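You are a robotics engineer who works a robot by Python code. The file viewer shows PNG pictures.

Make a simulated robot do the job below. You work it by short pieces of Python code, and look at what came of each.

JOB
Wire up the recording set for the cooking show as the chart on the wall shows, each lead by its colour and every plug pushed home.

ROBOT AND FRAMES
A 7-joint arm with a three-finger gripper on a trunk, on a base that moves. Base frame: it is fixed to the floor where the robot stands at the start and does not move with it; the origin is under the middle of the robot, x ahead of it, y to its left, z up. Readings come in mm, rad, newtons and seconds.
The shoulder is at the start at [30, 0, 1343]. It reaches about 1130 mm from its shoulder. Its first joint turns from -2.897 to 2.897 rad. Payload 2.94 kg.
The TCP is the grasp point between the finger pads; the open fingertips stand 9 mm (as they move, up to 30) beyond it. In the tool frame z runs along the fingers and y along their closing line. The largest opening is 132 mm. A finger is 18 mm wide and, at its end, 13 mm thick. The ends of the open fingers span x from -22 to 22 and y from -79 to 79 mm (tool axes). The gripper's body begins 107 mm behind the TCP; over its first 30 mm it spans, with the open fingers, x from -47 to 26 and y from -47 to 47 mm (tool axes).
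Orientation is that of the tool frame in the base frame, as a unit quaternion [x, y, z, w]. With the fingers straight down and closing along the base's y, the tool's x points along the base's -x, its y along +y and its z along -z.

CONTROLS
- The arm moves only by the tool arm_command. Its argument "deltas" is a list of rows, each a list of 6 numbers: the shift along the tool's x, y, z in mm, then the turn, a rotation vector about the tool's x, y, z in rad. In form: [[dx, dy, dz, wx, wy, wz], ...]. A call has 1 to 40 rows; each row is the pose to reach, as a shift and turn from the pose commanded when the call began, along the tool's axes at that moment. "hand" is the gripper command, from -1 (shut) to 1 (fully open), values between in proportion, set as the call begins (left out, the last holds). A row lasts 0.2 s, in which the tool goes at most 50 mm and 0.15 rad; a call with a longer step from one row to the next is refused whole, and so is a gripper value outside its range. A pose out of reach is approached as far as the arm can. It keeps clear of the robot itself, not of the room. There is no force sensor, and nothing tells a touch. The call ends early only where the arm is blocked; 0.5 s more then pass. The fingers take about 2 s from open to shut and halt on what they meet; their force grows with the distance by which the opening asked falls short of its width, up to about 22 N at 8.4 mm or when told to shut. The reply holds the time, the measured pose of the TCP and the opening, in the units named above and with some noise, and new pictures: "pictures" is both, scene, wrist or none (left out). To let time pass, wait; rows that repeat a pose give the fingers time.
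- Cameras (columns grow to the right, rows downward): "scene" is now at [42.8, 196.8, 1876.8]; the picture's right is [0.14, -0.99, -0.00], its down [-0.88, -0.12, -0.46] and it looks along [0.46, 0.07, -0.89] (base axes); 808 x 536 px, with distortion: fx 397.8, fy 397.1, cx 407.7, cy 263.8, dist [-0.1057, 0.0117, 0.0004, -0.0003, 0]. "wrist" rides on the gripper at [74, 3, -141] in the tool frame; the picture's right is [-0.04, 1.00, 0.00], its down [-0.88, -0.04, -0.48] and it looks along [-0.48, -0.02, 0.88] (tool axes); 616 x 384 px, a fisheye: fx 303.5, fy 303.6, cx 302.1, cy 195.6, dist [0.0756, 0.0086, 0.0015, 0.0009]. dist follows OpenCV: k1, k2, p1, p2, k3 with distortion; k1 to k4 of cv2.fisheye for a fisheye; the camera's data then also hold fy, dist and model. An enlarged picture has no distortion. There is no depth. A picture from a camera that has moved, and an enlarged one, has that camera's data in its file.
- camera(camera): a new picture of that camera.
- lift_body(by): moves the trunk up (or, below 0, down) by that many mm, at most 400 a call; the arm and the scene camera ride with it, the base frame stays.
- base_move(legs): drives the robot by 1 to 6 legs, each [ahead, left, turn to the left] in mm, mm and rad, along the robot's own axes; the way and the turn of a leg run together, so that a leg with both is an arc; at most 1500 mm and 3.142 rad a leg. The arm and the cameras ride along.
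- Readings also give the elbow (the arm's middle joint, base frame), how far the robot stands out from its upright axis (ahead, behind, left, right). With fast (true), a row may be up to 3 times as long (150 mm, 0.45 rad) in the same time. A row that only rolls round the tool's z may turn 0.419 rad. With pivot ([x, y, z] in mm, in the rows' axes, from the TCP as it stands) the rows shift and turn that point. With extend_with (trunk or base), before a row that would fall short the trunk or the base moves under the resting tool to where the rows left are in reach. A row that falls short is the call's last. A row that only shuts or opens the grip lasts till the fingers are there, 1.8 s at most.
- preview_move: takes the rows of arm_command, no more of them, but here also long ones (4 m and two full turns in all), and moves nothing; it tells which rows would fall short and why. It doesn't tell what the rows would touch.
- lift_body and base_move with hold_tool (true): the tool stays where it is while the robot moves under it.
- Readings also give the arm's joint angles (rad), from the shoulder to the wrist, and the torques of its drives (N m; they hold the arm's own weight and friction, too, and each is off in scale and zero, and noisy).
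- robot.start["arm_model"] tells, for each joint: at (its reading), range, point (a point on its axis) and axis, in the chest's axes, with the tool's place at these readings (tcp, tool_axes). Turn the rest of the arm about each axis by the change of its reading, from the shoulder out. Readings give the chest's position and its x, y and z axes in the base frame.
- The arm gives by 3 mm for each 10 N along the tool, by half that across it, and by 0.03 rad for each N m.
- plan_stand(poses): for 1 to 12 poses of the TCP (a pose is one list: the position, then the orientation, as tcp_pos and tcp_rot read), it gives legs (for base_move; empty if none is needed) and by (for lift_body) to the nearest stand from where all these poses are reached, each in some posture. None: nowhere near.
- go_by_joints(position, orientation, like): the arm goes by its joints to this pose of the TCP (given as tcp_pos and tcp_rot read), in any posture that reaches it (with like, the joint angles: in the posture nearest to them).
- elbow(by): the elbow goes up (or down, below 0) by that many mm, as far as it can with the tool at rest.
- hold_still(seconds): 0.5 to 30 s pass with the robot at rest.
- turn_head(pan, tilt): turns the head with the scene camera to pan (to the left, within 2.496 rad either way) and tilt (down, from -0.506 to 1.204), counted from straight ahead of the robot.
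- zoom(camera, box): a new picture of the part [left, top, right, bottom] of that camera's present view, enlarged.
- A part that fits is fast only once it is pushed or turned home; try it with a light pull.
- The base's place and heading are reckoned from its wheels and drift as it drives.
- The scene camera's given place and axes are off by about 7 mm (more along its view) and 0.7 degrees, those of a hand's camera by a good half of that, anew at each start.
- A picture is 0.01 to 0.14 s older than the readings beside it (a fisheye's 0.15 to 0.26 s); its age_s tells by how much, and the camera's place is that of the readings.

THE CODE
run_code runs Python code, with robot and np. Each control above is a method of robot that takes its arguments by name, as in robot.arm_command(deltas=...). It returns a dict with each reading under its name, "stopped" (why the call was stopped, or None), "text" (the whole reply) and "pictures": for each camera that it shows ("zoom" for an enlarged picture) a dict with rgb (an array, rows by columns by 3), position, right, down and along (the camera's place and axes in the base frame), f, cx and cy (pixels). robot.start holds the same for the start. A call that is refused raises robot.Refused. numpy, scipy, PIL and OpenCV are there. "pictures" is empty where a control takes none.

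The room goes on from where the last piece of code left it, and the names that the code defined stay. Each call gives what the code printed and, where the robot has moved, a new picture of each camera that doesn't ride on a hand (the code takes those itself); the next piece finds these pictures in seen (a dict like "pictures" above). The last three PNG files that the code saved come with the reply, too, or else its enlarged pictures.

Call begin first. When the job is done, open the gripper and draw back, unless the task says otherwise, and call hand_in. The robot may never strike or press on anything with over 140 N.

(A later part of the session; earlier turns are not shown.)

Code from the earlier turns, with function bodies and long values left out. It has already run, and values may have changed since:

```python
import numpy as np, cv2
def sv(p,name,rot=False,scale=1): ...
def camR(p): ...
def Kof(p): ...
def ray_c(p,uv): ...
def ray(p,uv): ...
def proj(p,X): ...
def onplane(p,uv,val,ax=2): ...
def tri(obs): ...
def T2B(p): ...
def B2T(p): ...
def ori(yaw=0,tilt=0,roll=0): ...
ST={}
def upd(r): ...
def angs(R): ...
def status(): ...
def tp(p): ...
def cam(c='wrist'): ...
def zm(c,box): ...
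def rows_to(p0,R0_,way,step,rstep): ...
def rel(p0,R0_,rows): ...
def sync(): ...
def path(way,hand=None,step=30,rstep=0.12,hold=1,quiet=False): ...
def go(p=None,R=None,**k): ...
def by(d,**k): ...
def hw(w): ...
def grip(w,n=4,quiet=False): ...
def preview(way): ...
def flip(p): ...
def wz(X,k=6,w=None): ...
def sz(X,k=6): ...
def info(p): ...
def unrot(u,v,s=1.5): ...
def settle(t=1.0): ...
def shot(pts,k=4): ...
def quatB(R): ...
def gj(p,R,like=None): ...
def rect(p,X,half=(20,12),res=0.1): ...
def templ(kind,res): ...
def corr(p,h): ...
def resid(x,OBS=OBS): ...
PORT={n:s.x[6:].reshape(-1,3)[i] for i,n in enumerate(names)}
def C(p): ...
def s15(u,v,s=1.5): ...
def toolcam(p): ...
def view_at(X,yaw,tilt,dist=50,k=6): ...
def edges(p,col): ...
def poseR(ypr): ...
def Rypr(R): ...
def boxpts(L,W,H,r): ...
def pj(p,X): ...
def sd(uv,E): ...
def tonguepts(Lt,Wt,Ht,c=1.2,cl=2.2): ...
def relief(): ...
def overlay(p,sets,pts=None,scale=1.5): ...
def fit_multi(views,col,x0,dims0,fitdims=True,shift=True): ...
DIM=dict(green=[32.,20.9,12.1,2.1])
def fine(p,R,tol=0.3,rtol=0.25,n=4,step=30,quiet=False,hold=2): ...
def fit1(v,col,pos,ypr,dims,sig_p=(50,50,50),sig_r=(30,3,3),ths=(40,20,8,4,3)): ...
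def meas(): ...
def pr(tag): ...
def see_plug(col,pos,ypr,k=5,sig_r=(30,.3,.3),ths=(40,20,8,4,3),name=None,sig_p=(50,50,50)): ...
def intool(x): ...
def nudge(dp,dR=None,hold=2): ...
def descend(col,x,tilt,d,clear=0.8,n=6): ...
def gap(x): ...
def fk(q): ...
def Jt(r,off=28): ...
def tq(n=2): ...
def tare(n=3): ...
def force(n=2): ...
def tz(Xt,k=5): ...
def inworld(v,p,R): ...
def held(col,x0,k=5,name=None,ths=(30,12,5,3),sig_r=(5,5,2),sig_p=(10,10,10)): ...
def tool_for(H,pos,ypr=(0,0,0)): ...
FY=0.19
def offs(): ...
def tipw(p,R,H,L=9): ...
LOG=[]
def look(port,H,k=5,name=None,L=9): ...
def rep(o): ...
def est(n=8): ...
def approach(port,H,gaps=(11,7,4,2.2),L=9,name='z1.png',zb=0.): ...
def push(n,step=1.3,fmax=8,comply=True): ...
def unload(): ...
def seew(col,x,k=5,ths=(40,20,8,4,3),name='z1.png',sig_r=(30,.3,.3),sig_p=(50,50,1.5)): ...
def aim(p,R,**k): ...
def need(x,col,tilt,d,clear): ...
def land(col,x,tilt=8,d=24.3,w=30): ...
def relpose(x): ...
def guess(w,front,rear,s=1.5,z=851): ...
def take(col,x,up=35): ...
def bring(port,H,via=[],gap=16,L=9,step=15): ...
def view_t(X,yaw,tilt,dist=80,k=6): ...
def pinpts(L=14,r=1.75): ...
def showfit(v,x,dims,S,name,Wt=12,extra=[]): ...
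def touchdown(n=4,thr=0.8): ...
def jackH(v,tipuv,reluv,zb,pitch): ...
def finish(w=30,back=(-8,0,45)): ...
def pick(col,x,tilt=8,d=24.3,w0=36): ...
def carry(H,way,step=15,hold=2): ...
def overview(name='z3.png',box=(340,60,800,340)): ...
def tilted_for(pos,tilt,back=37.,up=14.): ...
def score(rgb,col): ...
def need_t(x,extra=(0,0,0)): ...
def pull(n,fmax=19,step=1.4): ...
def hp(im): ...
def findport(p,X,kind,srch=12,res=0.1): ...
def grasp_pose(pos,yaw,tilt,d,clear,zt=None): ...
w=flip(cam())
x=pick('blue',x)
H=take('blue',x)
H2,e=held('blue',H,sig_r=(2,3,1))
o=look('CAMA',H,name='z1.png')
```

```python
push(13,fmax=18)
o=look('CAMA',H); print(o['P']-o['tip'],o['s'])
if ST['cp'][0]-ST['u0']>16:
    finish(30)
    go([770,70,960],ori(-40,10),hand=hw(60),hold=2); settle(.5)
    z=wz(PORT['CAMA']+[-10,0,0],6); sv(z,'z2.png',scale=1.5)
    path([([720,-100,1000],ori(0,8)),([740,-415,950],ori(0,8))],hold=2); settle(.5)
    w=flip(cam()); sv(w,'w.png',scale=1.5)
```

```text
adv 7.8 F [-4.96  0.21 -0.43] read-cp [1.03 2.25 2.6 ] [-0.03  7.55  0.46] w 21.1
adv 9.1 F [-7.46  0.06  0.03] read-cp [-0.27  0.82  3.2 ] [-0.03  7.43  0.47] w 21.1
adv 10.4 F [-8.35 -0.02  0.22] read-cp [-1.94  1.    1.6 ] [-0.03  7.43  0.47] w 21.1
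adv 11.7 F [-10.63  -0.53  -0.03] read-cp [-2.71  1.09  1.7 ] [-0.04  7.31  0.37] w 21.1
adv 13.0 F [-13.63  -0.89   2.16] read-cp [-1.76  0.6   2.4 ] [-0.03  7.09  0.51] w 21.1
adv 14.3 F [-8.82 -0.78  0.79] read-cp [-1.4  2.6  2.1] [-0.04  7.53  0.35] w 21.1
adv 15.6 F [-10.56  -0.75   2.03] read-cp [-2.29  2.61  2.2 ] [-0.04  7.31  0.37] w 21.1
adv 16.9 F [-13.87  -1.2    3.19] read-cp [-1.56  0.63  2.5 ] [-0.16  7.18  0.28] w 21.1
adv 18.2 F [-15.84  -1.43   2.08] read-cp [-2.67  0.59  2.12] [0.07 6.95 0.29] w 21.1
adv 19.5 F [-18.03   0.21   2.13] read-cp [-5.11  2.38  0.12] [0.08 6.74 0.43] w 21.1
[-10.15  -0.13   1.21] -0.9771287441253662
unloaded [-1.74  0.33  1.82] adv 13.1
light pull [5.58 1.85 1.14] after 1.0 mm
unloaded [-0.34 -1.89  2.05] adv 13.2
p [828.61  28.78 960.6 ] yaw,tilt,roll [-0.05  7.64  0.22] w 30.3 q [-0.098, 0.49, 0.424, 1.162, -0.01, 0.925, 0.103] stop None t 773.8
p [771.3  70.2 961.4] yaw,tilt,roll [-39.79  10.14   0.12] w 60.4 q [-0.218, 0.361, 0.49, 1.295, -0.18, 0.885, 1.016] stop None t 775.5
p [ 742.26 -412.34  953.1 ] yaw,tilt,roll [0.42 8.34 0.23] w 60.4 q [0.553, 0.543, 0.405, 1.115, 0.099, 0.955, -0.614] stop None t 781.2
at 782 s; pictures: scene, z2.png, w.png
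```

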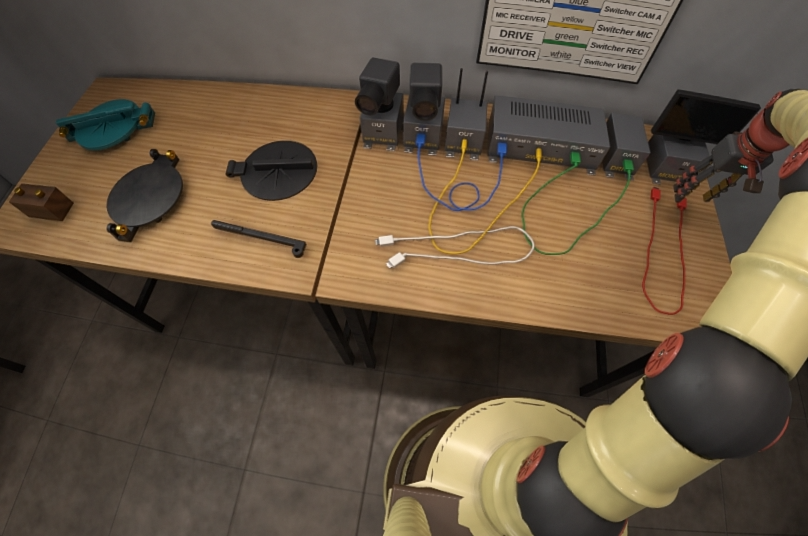

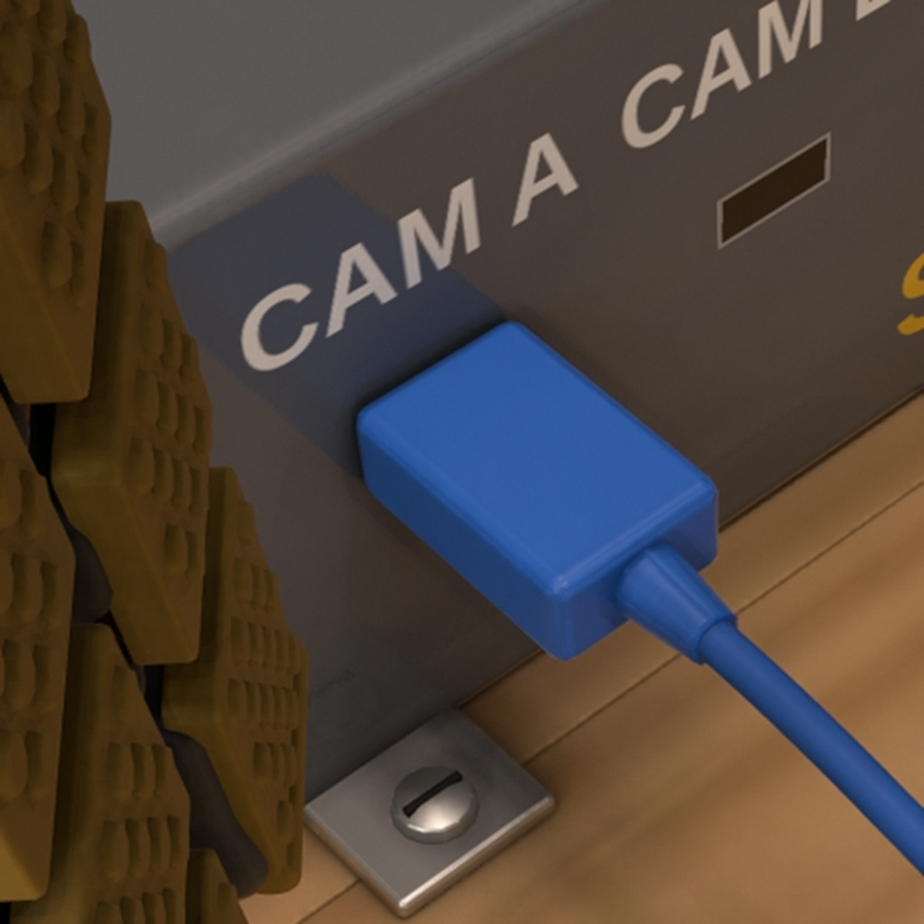

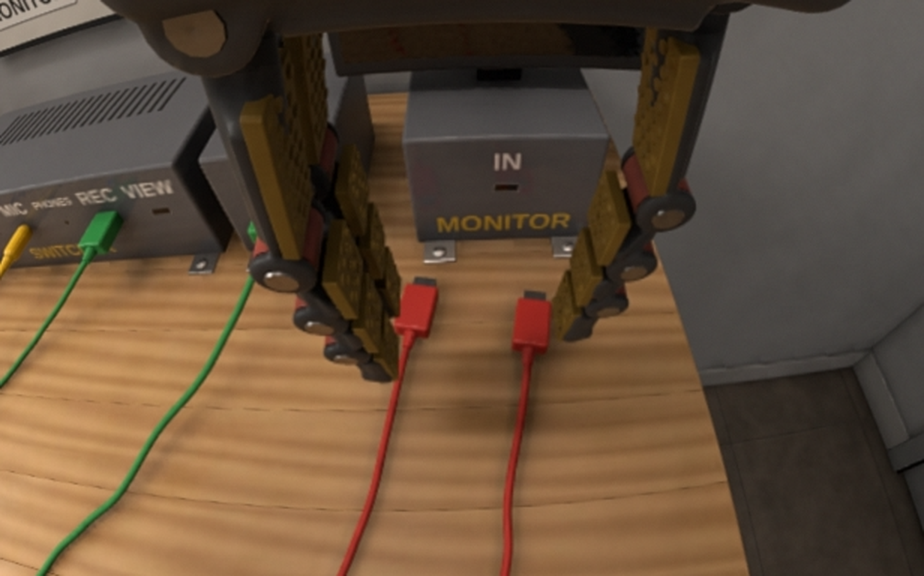

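```python
DIM['red']=[31.9,20.8,12.15,2.1]
xr2=guess(w,(534,299),(530,345)); x=guess(w,(423,286),(411,329)); print(x,xr2)
x,e=seew('red',x); print(x,e)
im=ST['q']['rgb']
x=pick('red',x)
H=take('red',x)
```

```text
[ 818.87 -384.21  845.    -11.73    0.      0.  ] [ 805.96 -450.89  845.    -10.74    0.      0.  ]
[ 822.67 -382.42  843.33  -11.28    0.02    0.03] 0.6673213958045473
p [ 796.69 -378.53  905.5 ] yaw,tilt,roll [-11.23   7.68  -0.07] w 36.3 q [0.463, 0.668, 0.389, 1.026, 0.044, 0.923, -0.293] stop None t 783.2
[ 822.53 -382.45  843.28  -11.32    0.02    0.05] 0.4792602197764539
 need [  0.05  -0.71 -14.56] e 0.80 yaw -11.6 [-11.73   8.13   0.19]
 need [-0.21 -0.14 -4.65] e 1.03 yaw -11.6 [-11.78   8.14  -0.17]
 need [-0.3   0.15 -1.01] F [ 0.04 -0.11 -0.03]
 need [-0.3   0.1  -0.08] F [ 0.01 -0.06  0.07]
 down F [-0.04 -0.24  3.2 ]
before [ 24.31  -0.36 -31.     0.26  -8.3    0.26]
p [ 793.76 -376.46  906.9 ] yaw,tilt,roll [-11.67   8.38   0.19] w 21.2 q [0.464, 0.644, 0.403, 1.051, 0.051, 0.897, -0.29] stop None t 795.5
free fit [ 25.06  -0.56 -31.82   0.17  -9.41   0.1 ] 0.9603426775036616
tied fit [ 25.37  -0.5  -32.15   0.36  -8.33   0.23] 0.8924866282349961
at 796 s; pictures: scene, z1.png, z2.png
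```

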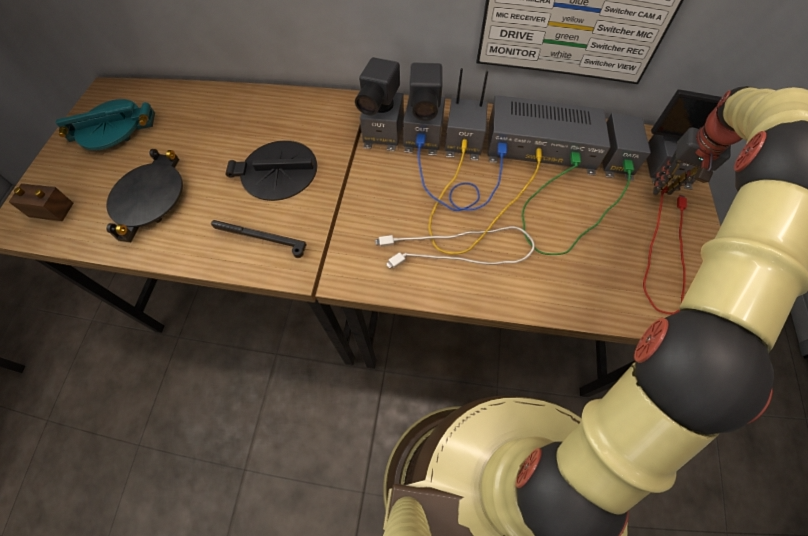

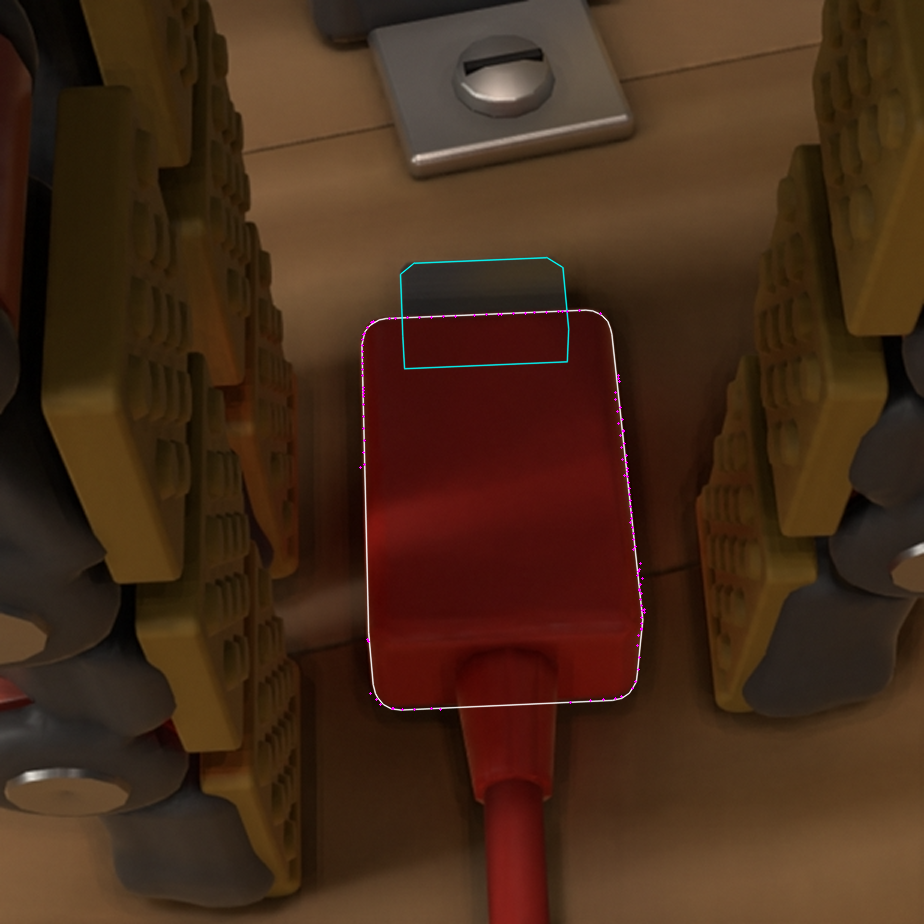

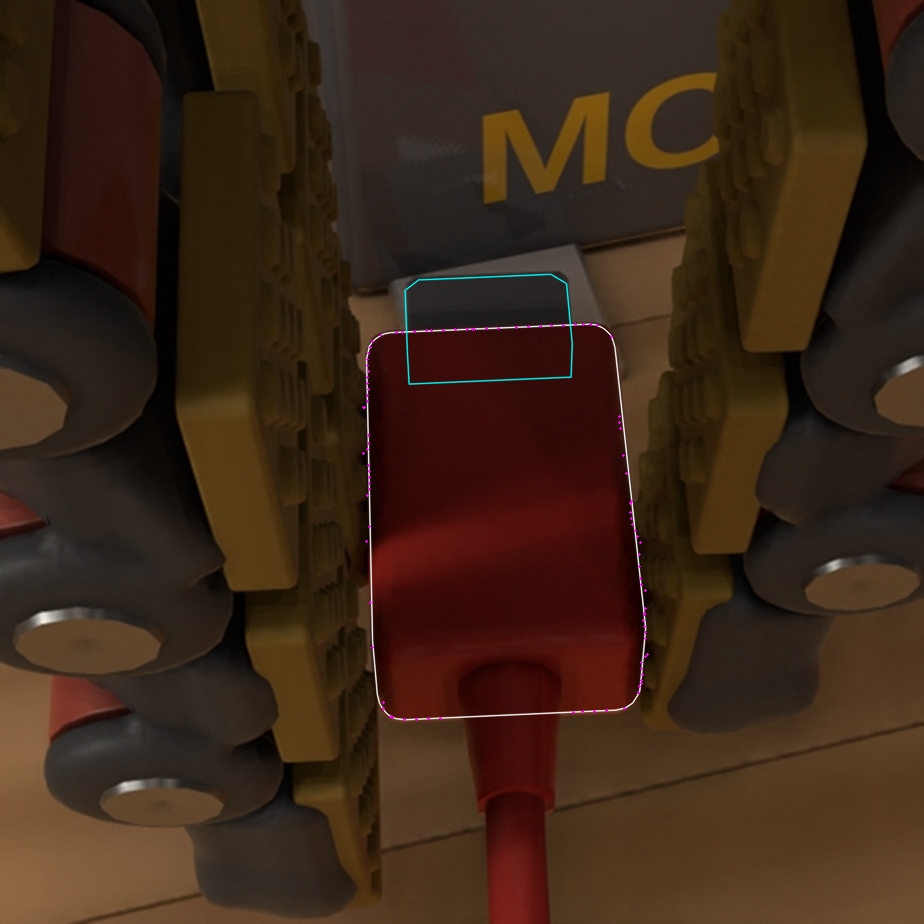

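```python
H[1]=-0.7; H[3]=-0.15
carry(H,[([790,-370,960],-5),([760,-280,1040],5),([760,-100,1040],10)])
overview('z2.png',(360,90,760,340))
bring('CAMB',H,via=[([785,-20,960],(0,0,0)),([815,-18,905],(0,0,0))])
H2,e=held('red',H,sig_r=(2,3,1)); print(H,H2,e)
overview('z3.png',(360,90,760,340))
```

```text
p [ 725.92 -104.24 1066.1 ] yaw,tilt,roll [10.24  8.28 -0.71] w 21.2 q [0.115, 0.162, 0.435, 1.421, 0.038, 0.977, -0.318] stop None t 802.7
p [810.45 -17.11 917.7 ] yaw,tilt,roll [ 0.14  8.15 -0.31] w 21.2 q [-0.035, 0.464, 0.478, 1.243, -0.01, 0.808, 0.035] stop None t 807.0
rot err [ 0.02 -0.16  0.09] [13.26  0.73  0.13] 0.9668195843696594
[ 25.37  -0.7  -32.15  -0.15  -8.33   0.23] [ 25.2   -0.58 -31.97   0.1   -9.22   0.13] 0.7637782923324348
at 807 s; pictures: scene, z2.png, z1.png, z3.png
```

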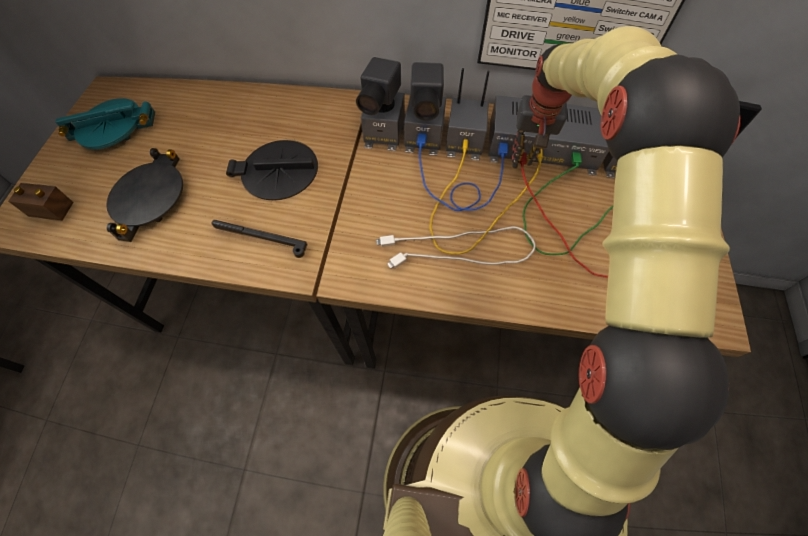

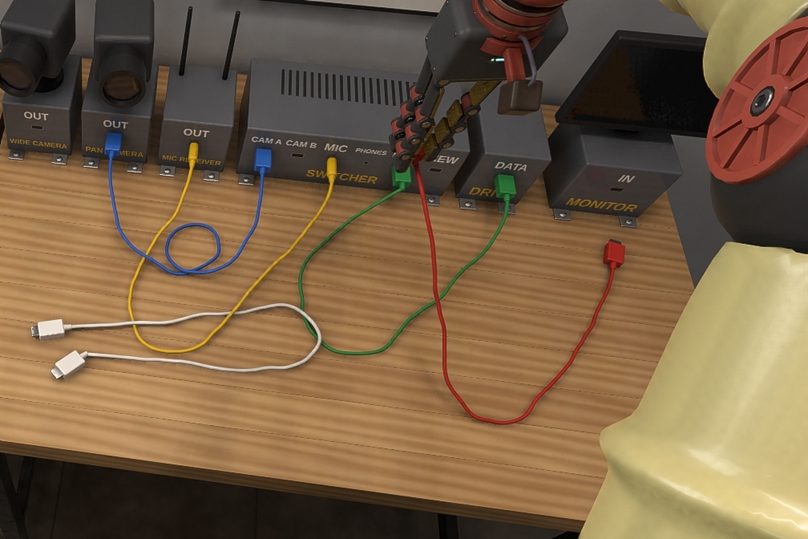

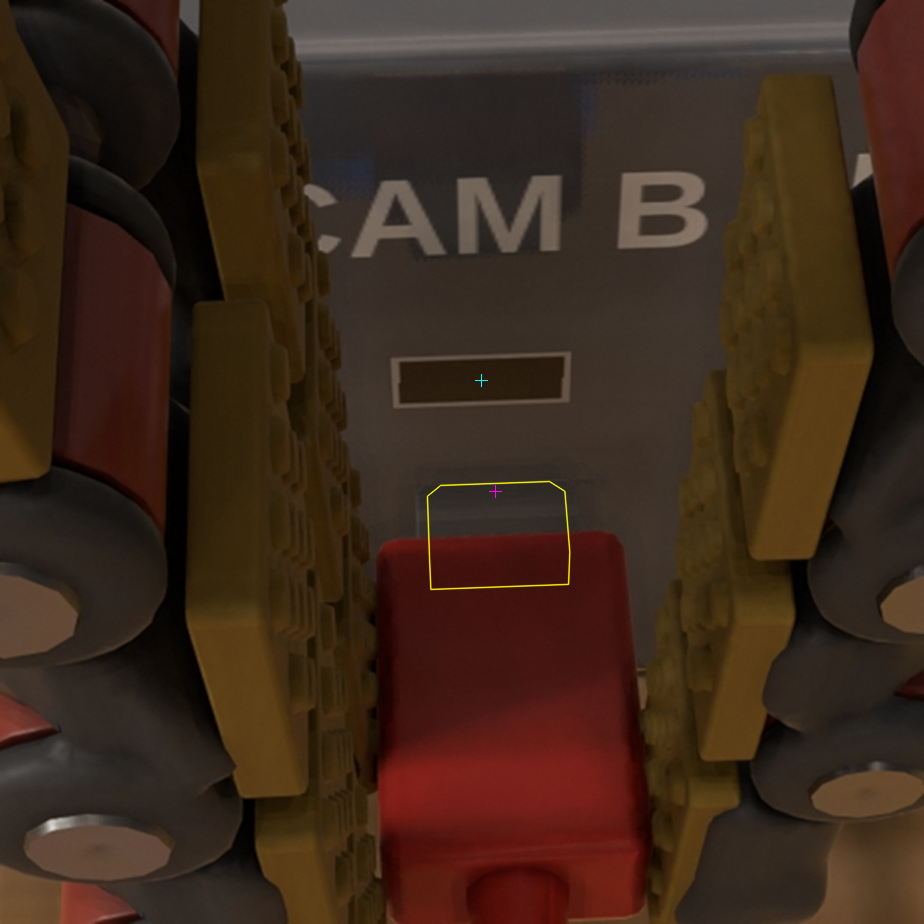

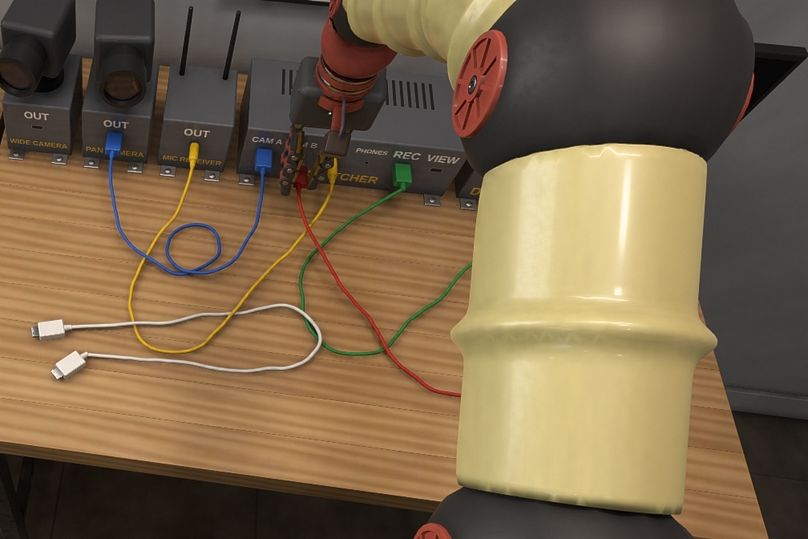

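```python
approach('CAMB',H,gaps=(11,9,7,4.5,2.5),zb=-0.3)
ST['u0']=ST['cp'][0]; ST['F']=np.zeros(3); ST['g0']=est()[0]
push(5,fmax=6)
o=look('CAMB',H,name='z1.png'); print(o['P']-o['tip'],o['s'])
```

```text
gap,left,up [11.7  -0.19 -1.01] s 0.94 [ 0.21  8.14 -0.28]
gap,left,up [ 9.16 -0.25  0.24] s 0.94 [ 0.2   8.16 -0.25]
gap,left,up [ 6.92 -0.31  0.14] s 0.93 [ 0.19  8.11 -0.26]
gap,left,up [ 4.67 -0.33  0.11] s -0.98 [ 0.16  8.15 -0.3 ]
gap,left,up [ 2.73 -0.21  1.05] s -0.98 [ 0.16  8.16 -0.28]
 fix [ 2.62 -0.08 -0.29] s -0.98
 fix [2.65 0.17 0.4 ] s -0.98
adv 1.3 F [ 0.03 -0.11  0.08] read-cp [1.95 3.09 1.15] [ 0.14  8.15 -0.31] w 21.2
adv 2.6 F [ 0.13  0.02 -0.21] read-cp [0.91 2.42 1.65] [ 0.14  8.15 -0.31] w 21.2
adv 3.9 F [-0.74  0.64 -1.14] read-cp [2.04 0.87 0.75] [ 0.14  8.04 -0.3 ] w 21.2
adv 5.2 F [-2.71  0.13 -1.08] read-cp [1.26 1.37 0.85] [ 0.16  8.07 -0.07] w 21.2
adv 6.5 F [-3.64  0.24 -1.06] read-cp [0.37 1.38 0.85] [ 0.27  8.06 -0.08] w 21.2
[-2.73  0.51  0.57] -0.9817026257514954
at 823 s; pictures: scene, z1.png
```

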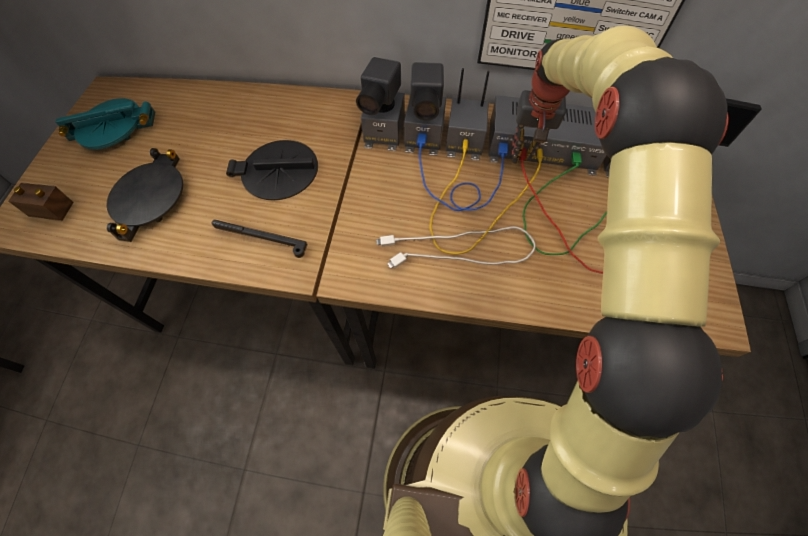

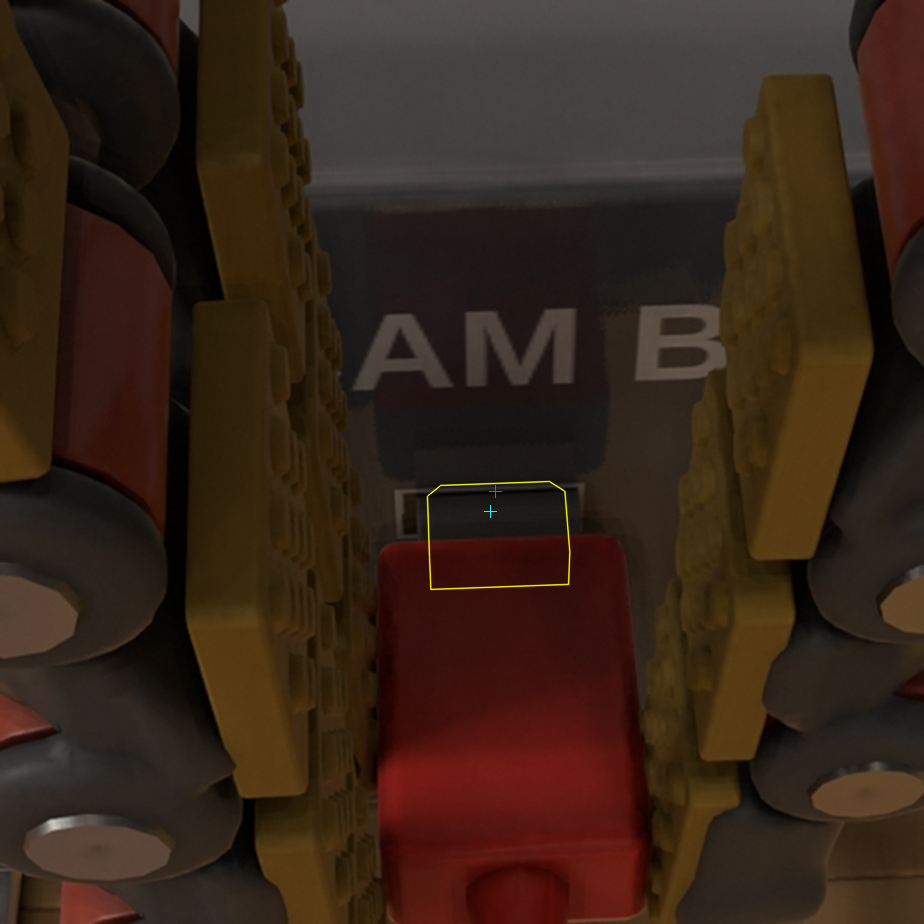

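```python
push(13,fmax=16)
o=look('CAMB',H); print(o['P']-o['tip'],o['s'])
if ST['cp'][0]-ST['u0']>15:
    unload(); grip(28,n=3); by([-8,0,45],step=10,hold=1)
    path([([740,-100,1000],ori(0,8)),([745,-435,950],ori(-15,8))],hand=hw(55),hold=2); settle(.5)
    w=flip(cam()); sv(w,'w.png',scale=1.5)
```

```text
adv 7.8 F [-6.25  0.15 -0.66] read-cp [-0.04  1.7   2.05] [ 0.38  7.82 -0.17] w 21.2
adv 9.1 F [-7.84  0.25 -0.27] read-cp [-1.01  1.83  0.75] [ 0.38  7.71 -0.16] w 21.2
adv 10.4 F [-9.4  -0.3   0.15] read-cp [-1.87  1.94  0.75] [ 0.27  7.71 -0.15] w 21.2
adv 11.7 F [-11.99   1.2    0.91] read-cp [-1.9   1.67  1.75] [ 0.5   7.48 -0.14] w 21.2
adv 13.0 F [-13.5    1.72   2.9 ] read-cp [-2.89  1.7   1.65] [ 0.5   7.61 -0.04] w 21.2
adv 14.3 F [-10.14   0.2    0.34] read-cp [-1.77  1.99  1.31] [ 0.26  7.47 -0.24] w 21.2
adv 15.6 F [-10.52   1.27   0.13] read-cp [-1.03  1.96  0.71] [ 0.38  7.47 -0.25] w 21.2
adv 16.9 F [-15.88  -0.78   1.4 ] read-cp [-1.9   2.07  0.81] [ 0.14  7.35 -0.34] w 21.2
adv 18.2 F [-18.92   0.38   1.18] read-cp [-2.63  2.35 -0.39] [ 0.26  7.23 -0.33] w 21.2
[-10.37   0.2    1.49] -0.976611316204071
unloaded [-0.08  1.19 -1.35] adv 12.9
p [835.55 -17.45 914.5 ] yaw,tilt,roll [ 0.28  8.17 -0.21] w 28.4 q [-0.033, 0.534, 0.447, 1.168, -0.009, 0.845, 0.031] stop None t 842.3
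p [828.05 -17.14 960.7 ] yaw,tilt,roll [ 0.28  8.17 -0.21] w 28.4 q [-0.035, 0.478, 0.424, 1.187, -0.009, 0.906, 0.031] stop None t 843.9
p [ 748.2  -434.92  950.  ] yaw,tilt,roll [-14.67   8.37   0.06] w 55.3 q [0.562, 0.579, 0.387, 1.086, 0.058, 0.946, -0.339] stop None t 848.6
at 849 s; pictures: scene, w.png
```

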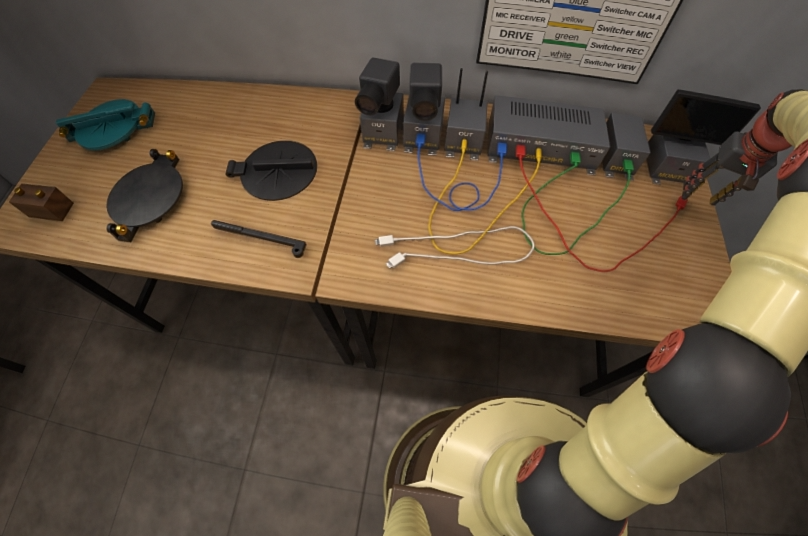

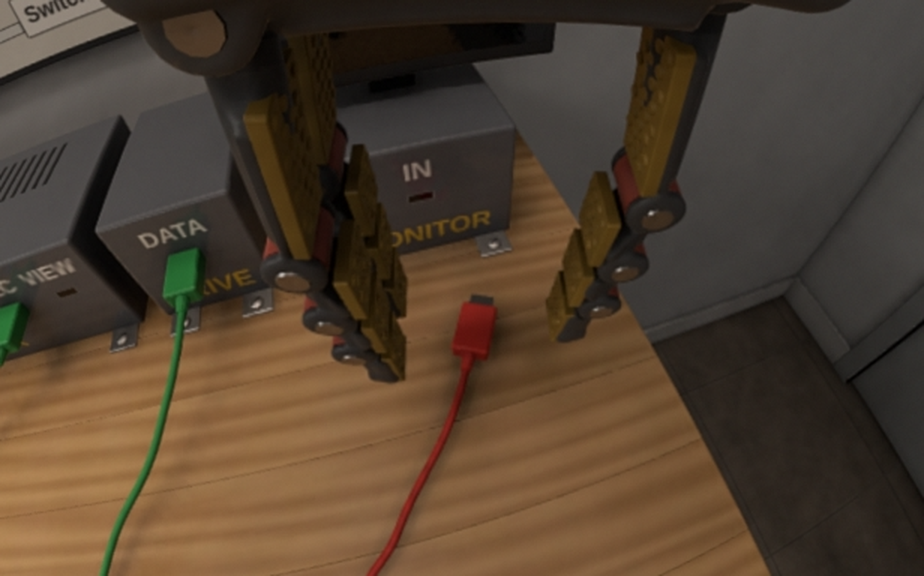

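```python
x=guess(w,(480,304),(471,350)); print(x)
x,e=seew('red',x); print(x,e)
x=pick('red',x)
H=take('red',x); H[1]=-0.7; H[3]=-0.15
carry(H,[([780,-420,950],-25),([750,-290,980],-25),([742,-175,940],-28),([742,-172,858],-28)])
overview('z3.png',(360,90,760,340)); w=flip(cam()); sv(w,'w.png',scale=1.5)
```

```text
[ 803.32 -455.07  845.    -27.12    0.      0.  ]
[ 806.02 -455.12  843.8   -28.63    0.04    0.07] 0.7242943674317167
p [ 782.64 -441.28  909.5 ] yaw,tilt,roll [-28.61   7.73   0.18] w 36.3 q [0.532, 0.716, 0.358, 0.976, 0.009, 0.949, -0.04] stop None t 850.6
[ 807.27 -454.67  843.81  -28.5    -0.01    0.03] 0.25609898882190973
 need [ -0.72  -1.3  -14.64] e 0.36 yaw -28.6 [-28.57   7.88   0.05]
 need [-0.65  0.11 -3.16] e 1.38 yaw -29.0 [-28.52   7.7    0.15]
 need [-0.76  0.96 -0.04] F [-0.07 -0.    0.07]
 down F [-0.18  0.03  0.  ]
 down F [-0.05  0.06 -0.  ]
 down F [ 0.33 -0.71  2.37]
before [ 25.57   0.02 -30.85  -0.12  -7.89  -0.01]
p [ 779.81 -441.58  906.5 ] yaw,tilt,roll [-28.62   7.77  -0.04] w 21.1 q [0.534, 0.71, 0.361, 0.983, 0.007, 0.944, -0.04] stop None t 864.5
free fit [ 26.61  -0.61 -31.38   0.    -8.86   0.35] 1.0742187667010035
tied fit [ 26.87  -0.62 -31.6    0.05  -7.91   0.08] 0.8653273353438159
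p [ 712.31 -156.03  884.8 ] yaw,tilt,roll [-27.68   8.07   0.17] w 21.1 q [0.171, 0.284, 0.588, 1.48, -0.063, 0.649, 0.358] stop None t 872.2
at 873 s; pictures: scene, z2.png, z3.png, w.png
```

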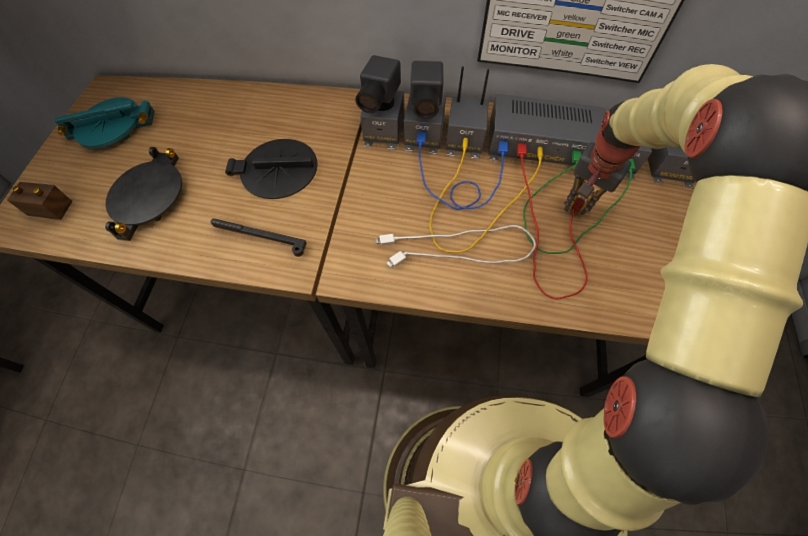

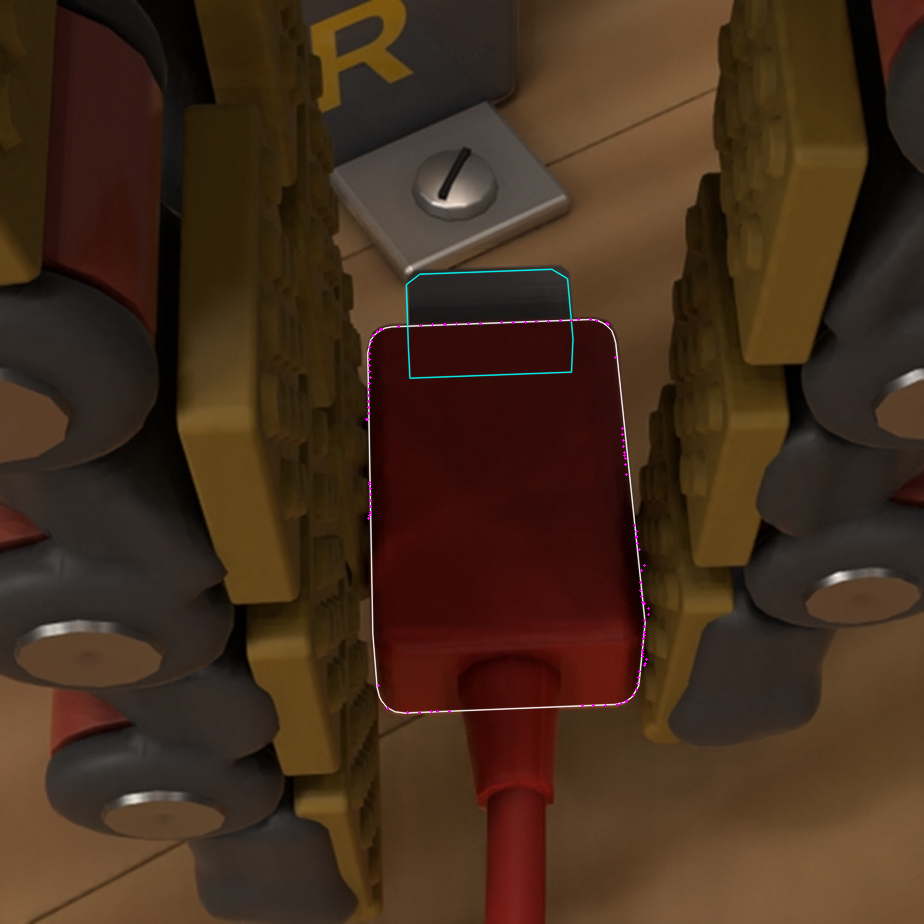

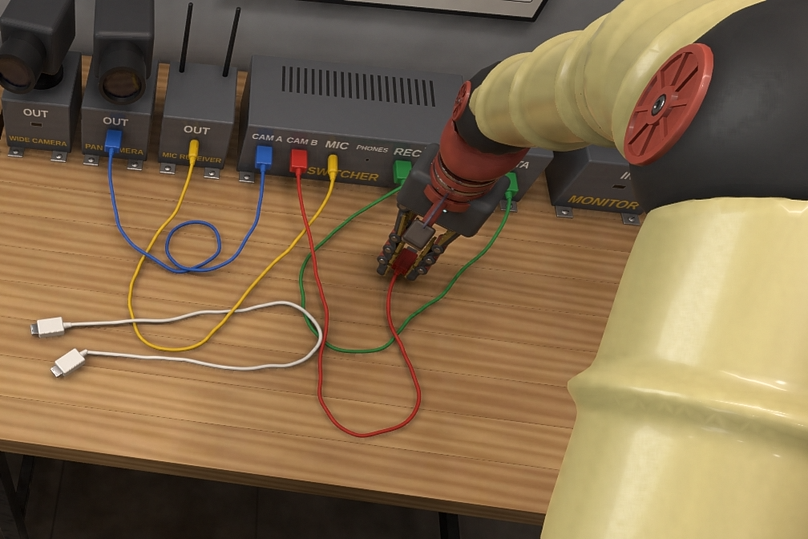

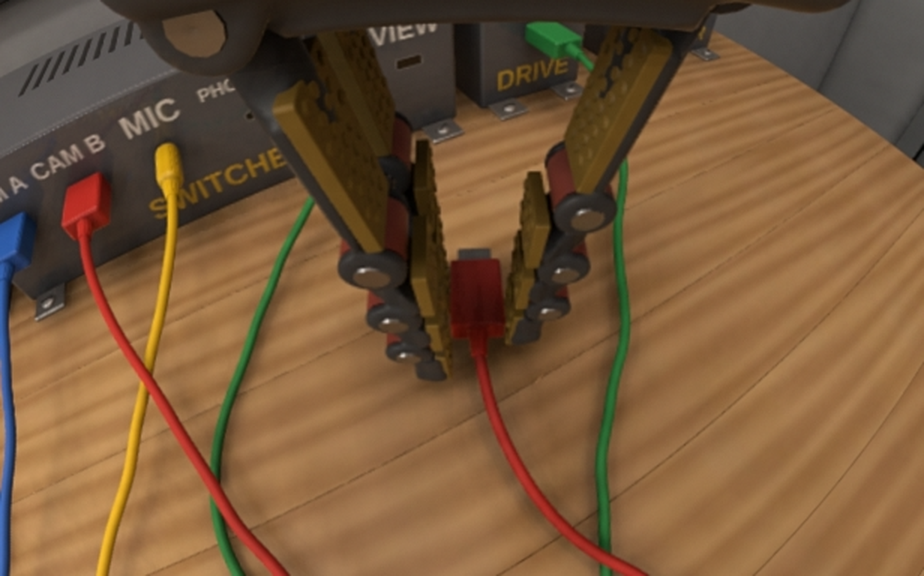

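```python
tare(); nudge(np.array([0,0,-7.])); print(force(1)); touchdown(8)
grip(32,n=4); by([0,0,70],step=12,hold=1)
go([740,-30,980],ori(0,10),hand=hw(29),hold=2)
r=upd(robot.lift_body(by=-145,hold_tool=True)); settle(); sync(); status(); print(r['trunk travel left (down, up)'])
TL=38
p,R=tilted_for(PORT['CAMB']+[-18,0,18],TL,38.5,14)
aim(p+[-20,0,10],R,step=15,hold=0); aim(p,R,step=10,hold=2); settle(.5)
ST['abs']=22
x,e=seew('red',np.r_[PORT['CAMB'],FY,0,0],sig_p=(1,50,50),sig_r=(1,.5,.5)); print(x,e,angs(ST['wR']))
```

```text
[0.01 0.18 0.04]
 down F [ 0.12  0.09 -0.16]
 down F [ 0.25  0.06 -0.12]
 down F [ 0.26  0.11 -0.11]
 down F [0.09 0.05 0.  ]
 down F [ 0.27  0.02 -0.02]
 down F [ 0.11 -0.01  1.93]
p [ 712.33 -155.94  871.  ] yaw,tilt,roll [-27.71   8.11  -0.06] w 32.4 q [0.168, 0.302, 0.597, 1.475, -0.075, 0.63, 0.37] stop None t 883.8
p [ 712.32 -155.52  941.7 ] yaw,tilt,roll [-27.71   8.34  -0.03] w 32.4 q [0.168, 0.229, 0.541, 1.482, -0.068, 0.75, 0.36] stop None t 885.4
p [740.59 -27.81 980.8 ] yaw,tilt,roll [ 0.41 10.04 -0.08] w 29.2 q [-0.021, 0.213, 0.504, 1.457, -0.003, 0.785, 0.012] stop None t 886.9
p [740.14 -26.59 980.6 ] yaw,tilt,roll [ 0.42 10.16  0.03] w 29.2 q [-0.021, 0.138, 0.412, 1.333, -0.002, 1.075, 0.012] stop None t 890.7
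[-8.0, 532.0]
p [787.35 -17.92 931.9 ] yaw,tilt,roll [ 0.09 37.91 -0.11] w 29.2 q [-0.042, -0.037, 0.62, 1.559, -0.068, 0.335, 0.093] stop None t 892.7
p [807.45 -18.19 919.6 ] yaw,tilt,roll [ 0.22 38.14 -0.07] w 29.2 q [-0.04, 0.016, 0.62, 1.517, -0.066, 0.319, 0.089] stop None t 893.8
[862.96 -18.03 890.06   0.67   0.02  -0.16] 0.24631636253946923 [ 0.26 38.29 -0.16]
at 894 s; pictures: scene, z1.png
```

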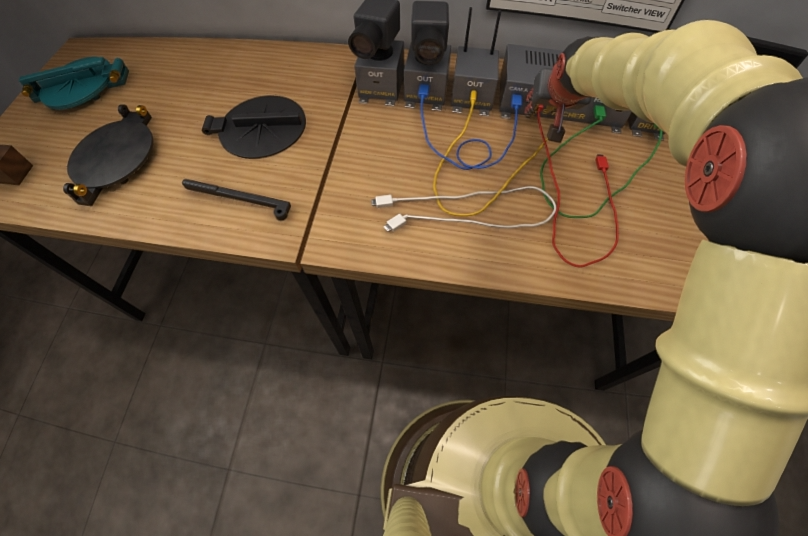

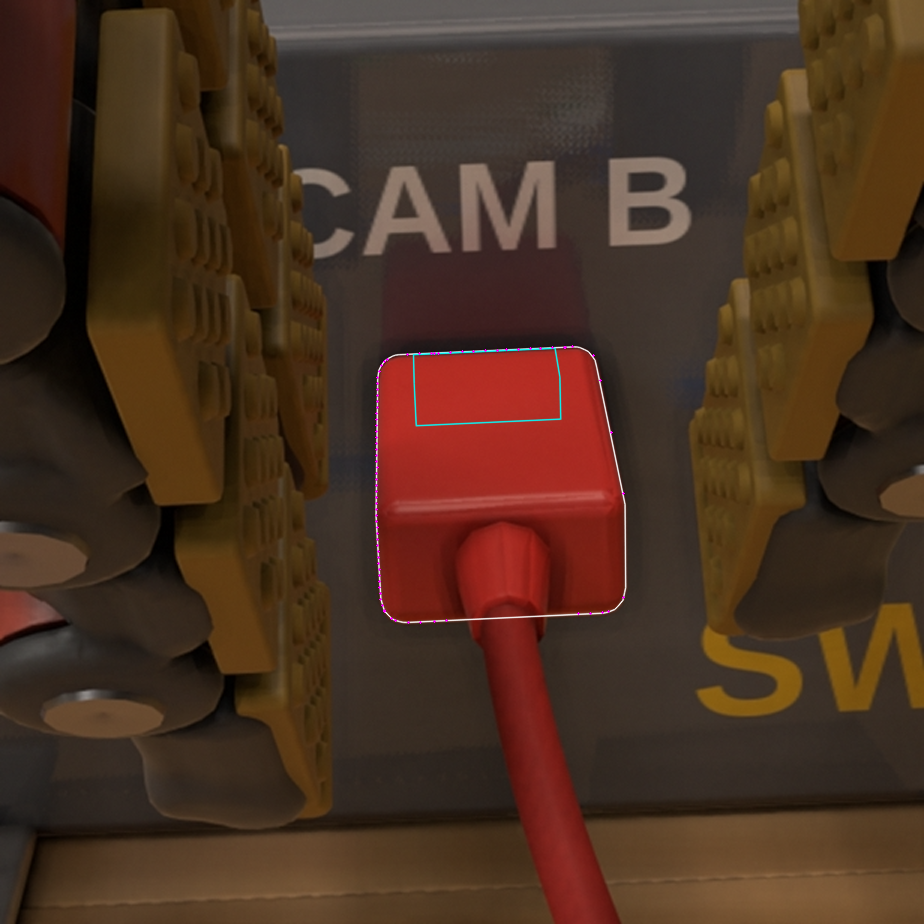

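```python
dp,dR=need_t(x,(-7,0.7,6)); nudge(dp)
x,e=seew('red',x,sig_p=(1,50,50),sig_r=(1,.5,.5)); print(x,e,need_t(x)[0],angs(ST['wR']))
tare()
for i in range(3):
    dp,dR=need_t(x,(0,0.7,0))
    if np.abs(dp).max()<0.7: break
    nudge(dp); x,e=seew('red',x,sig_p=(1,50,50),sig_r=(1,.5,.5),ths=(15,6,3)); F=force(1); print(x,e,need_t(x)[0],F)
    assert np.linalg.norm(F)<3
x[3:]=[FY,0,0]; H=relpose(x); print(H); H[1]=-0.75
tare(); grip(0,n=5); print(force())
ST['u0']=ST['cp'][0]; cz=ST['cp'].copy()
ok=pull(12)
H2,e=held('red',H,sig_r=(2,3,1),name='z2.png'); print(ok,H2,e)
if ok:
    LOG.clear()
    for d in (-15,-3,-3):
        nudge(np.array([d,0,0.])); o=look('CAMB',H,name='z1.png'); print(ST['cp']-cz,est(),o['s'],angs(o['Rw']))
```

```text
[863.51 -17.95 890.23   0.7   -0.2   -0.14] 0.2273714679721721 [ 6.05 -0.17 -6.27] [ 0.24 38.18 -0.09]
[863.58 -18.62 889.81   0.6   -0.27  -0.16] 0.1740989411335277 [ 0.08 -0.38 -0.98] [ 0.55  0.05 -0.64]
[863.14 -17.22 889.42   0.64  -0.11  -0.19] 0.191565795202026 [-0.01 -0.1  -0.08] [ 0.51  0.22 -0.62]
[ 21.87  -0.24 -35.22  -0.07 -38.3    0.05]
p [824.98 -16.68 904.5 ] yaw,tilt,roll [ 0.08 38.02 -0.12] w 21.5 q [-0.042, 0.068, 0.621, 1.477, -0.08, 0.307, 0.105] stop None t 902.2
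[-0.29 -1.27 -0.2 ]
adv -1.4 F [ 2.8  -1.67 -0.91] read-cp [ 3.15 -1.37  1.59] w 21.5
adv -2.8 F [ 5.42 -1.59  0.43] read-cp [ 4.45 -1.35  1.39] w 21.5
adv -4.2 F [10.3  -2.27 -1.92] read-cp [ 4.26 -2.54 -0.31] w 20.8
adv -5.6 F [10.03 -1.06 -1.56] read-cp [ 3.99 -1.03  0.59] w 20.8
adv -7.0 F [-3.24 -0.21  0.57] read-cp [ 1.29 -0.14  1.19] w 21.2
adv -8.4 F [-0.81  0.29  3.08] read-cp [ 0.71 -2.16  0.09] w 21.2
adv -9.8 F [-0.59  0.08  0.44] read-cp [ 1.12 -2.05  1.13] w 21.2
adv -11.2 F [-0.79 -0.07  0.77] read-cp [ 2.05 -1.85 -0.07] w 21.2
True [ 21.8   -0.63 -35.31  -0.62 -38.56  -0.67] 0.8145362503544546
[-26.2   -0.23   0.46] [17.68  0.22  0.36] 0.9310740232467651 [ 0.11 38.14 -0.16]
[-29.2   -0.23   0.46] [21.    0.1   0.51] 0.9576783180236816 [ 0.19 38.16 -0.17]
[-32.2   -0.23   0.46] [23.3   0.74  0.24] 0.9721946716308594 [ 0.25 38.21 -0.16]
at 917 s; pictures: scene, z2.png, z1.png
```

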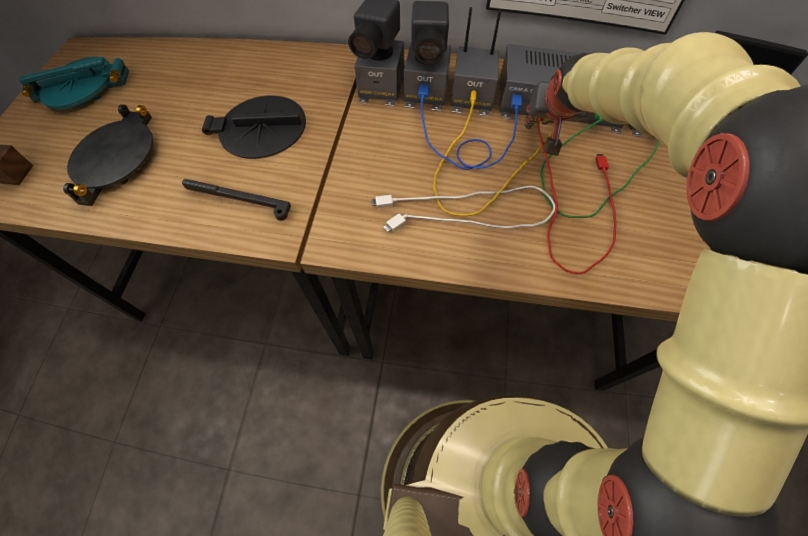

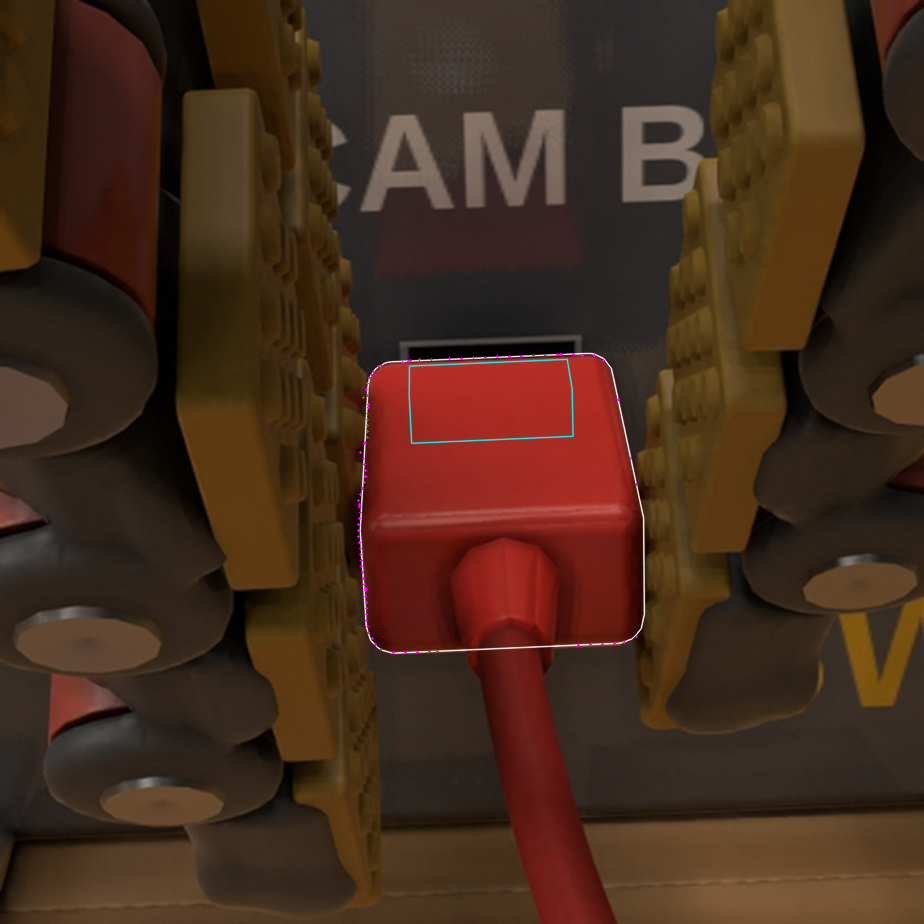

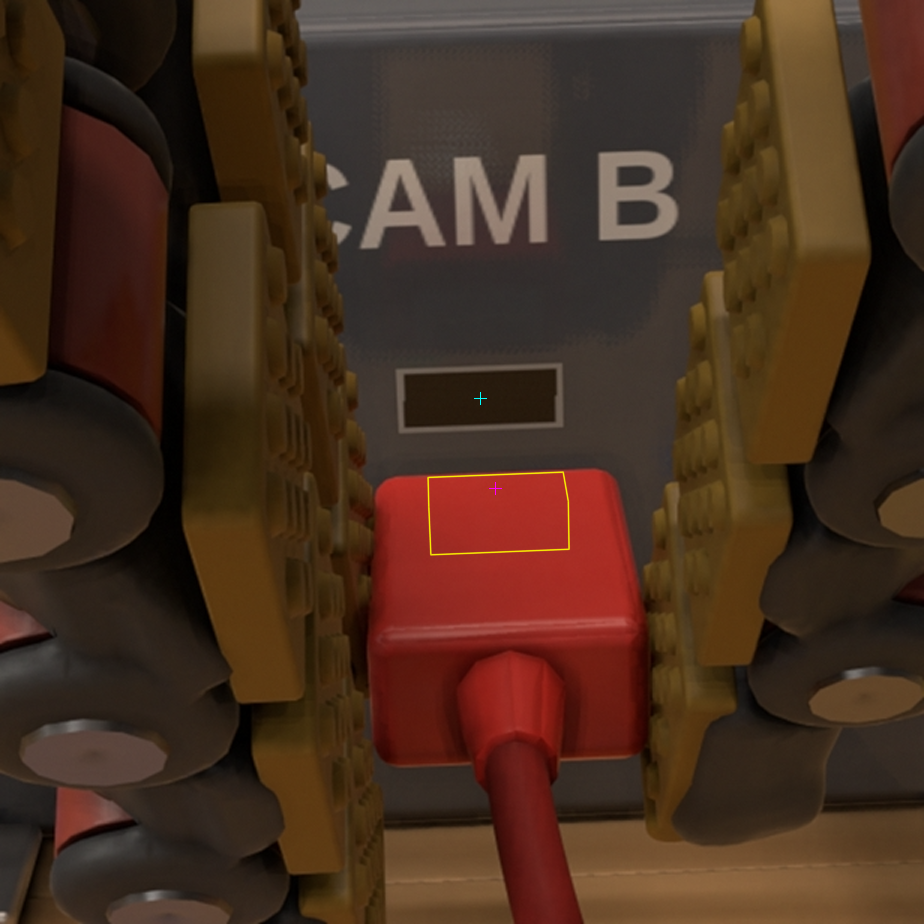

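```python
carry(H,[([800,-18,940],0),([745,40,1010],0),([735,180,1020],5)])
overview('z2.png',(340,40,760,300))
bring('WIDE',H,gap=40,via=[([735,330,980],(5,0,0)),([770,344,900],(0,0,0))])
overview('z3.png',(340,40,760,300))
```

```text
p [ 694.    179.72 1034.4 ] yaw,tilt,roll [ 5.21 38.18  0.17] w 21.2 q [-0.443, -0.201, 0.559, 1.585, -0.38, 0.593, 0.6] stop None t 921.9
p [776.41 344.68 903.2 ] yaw,tilt,roll [-0.14 38.5  -0.1 ] w 20.8 q [-0.648, 0.234, 0.63, 1.201, -0.696, 0.627, 1.129] stop None t 927.0
rot err [0.06 0.09 0.31] [38.56  0.47  0.09] 0.9714486598968506
at 929 s; pictures: scene, z2.png, z1.png, z3.png
```

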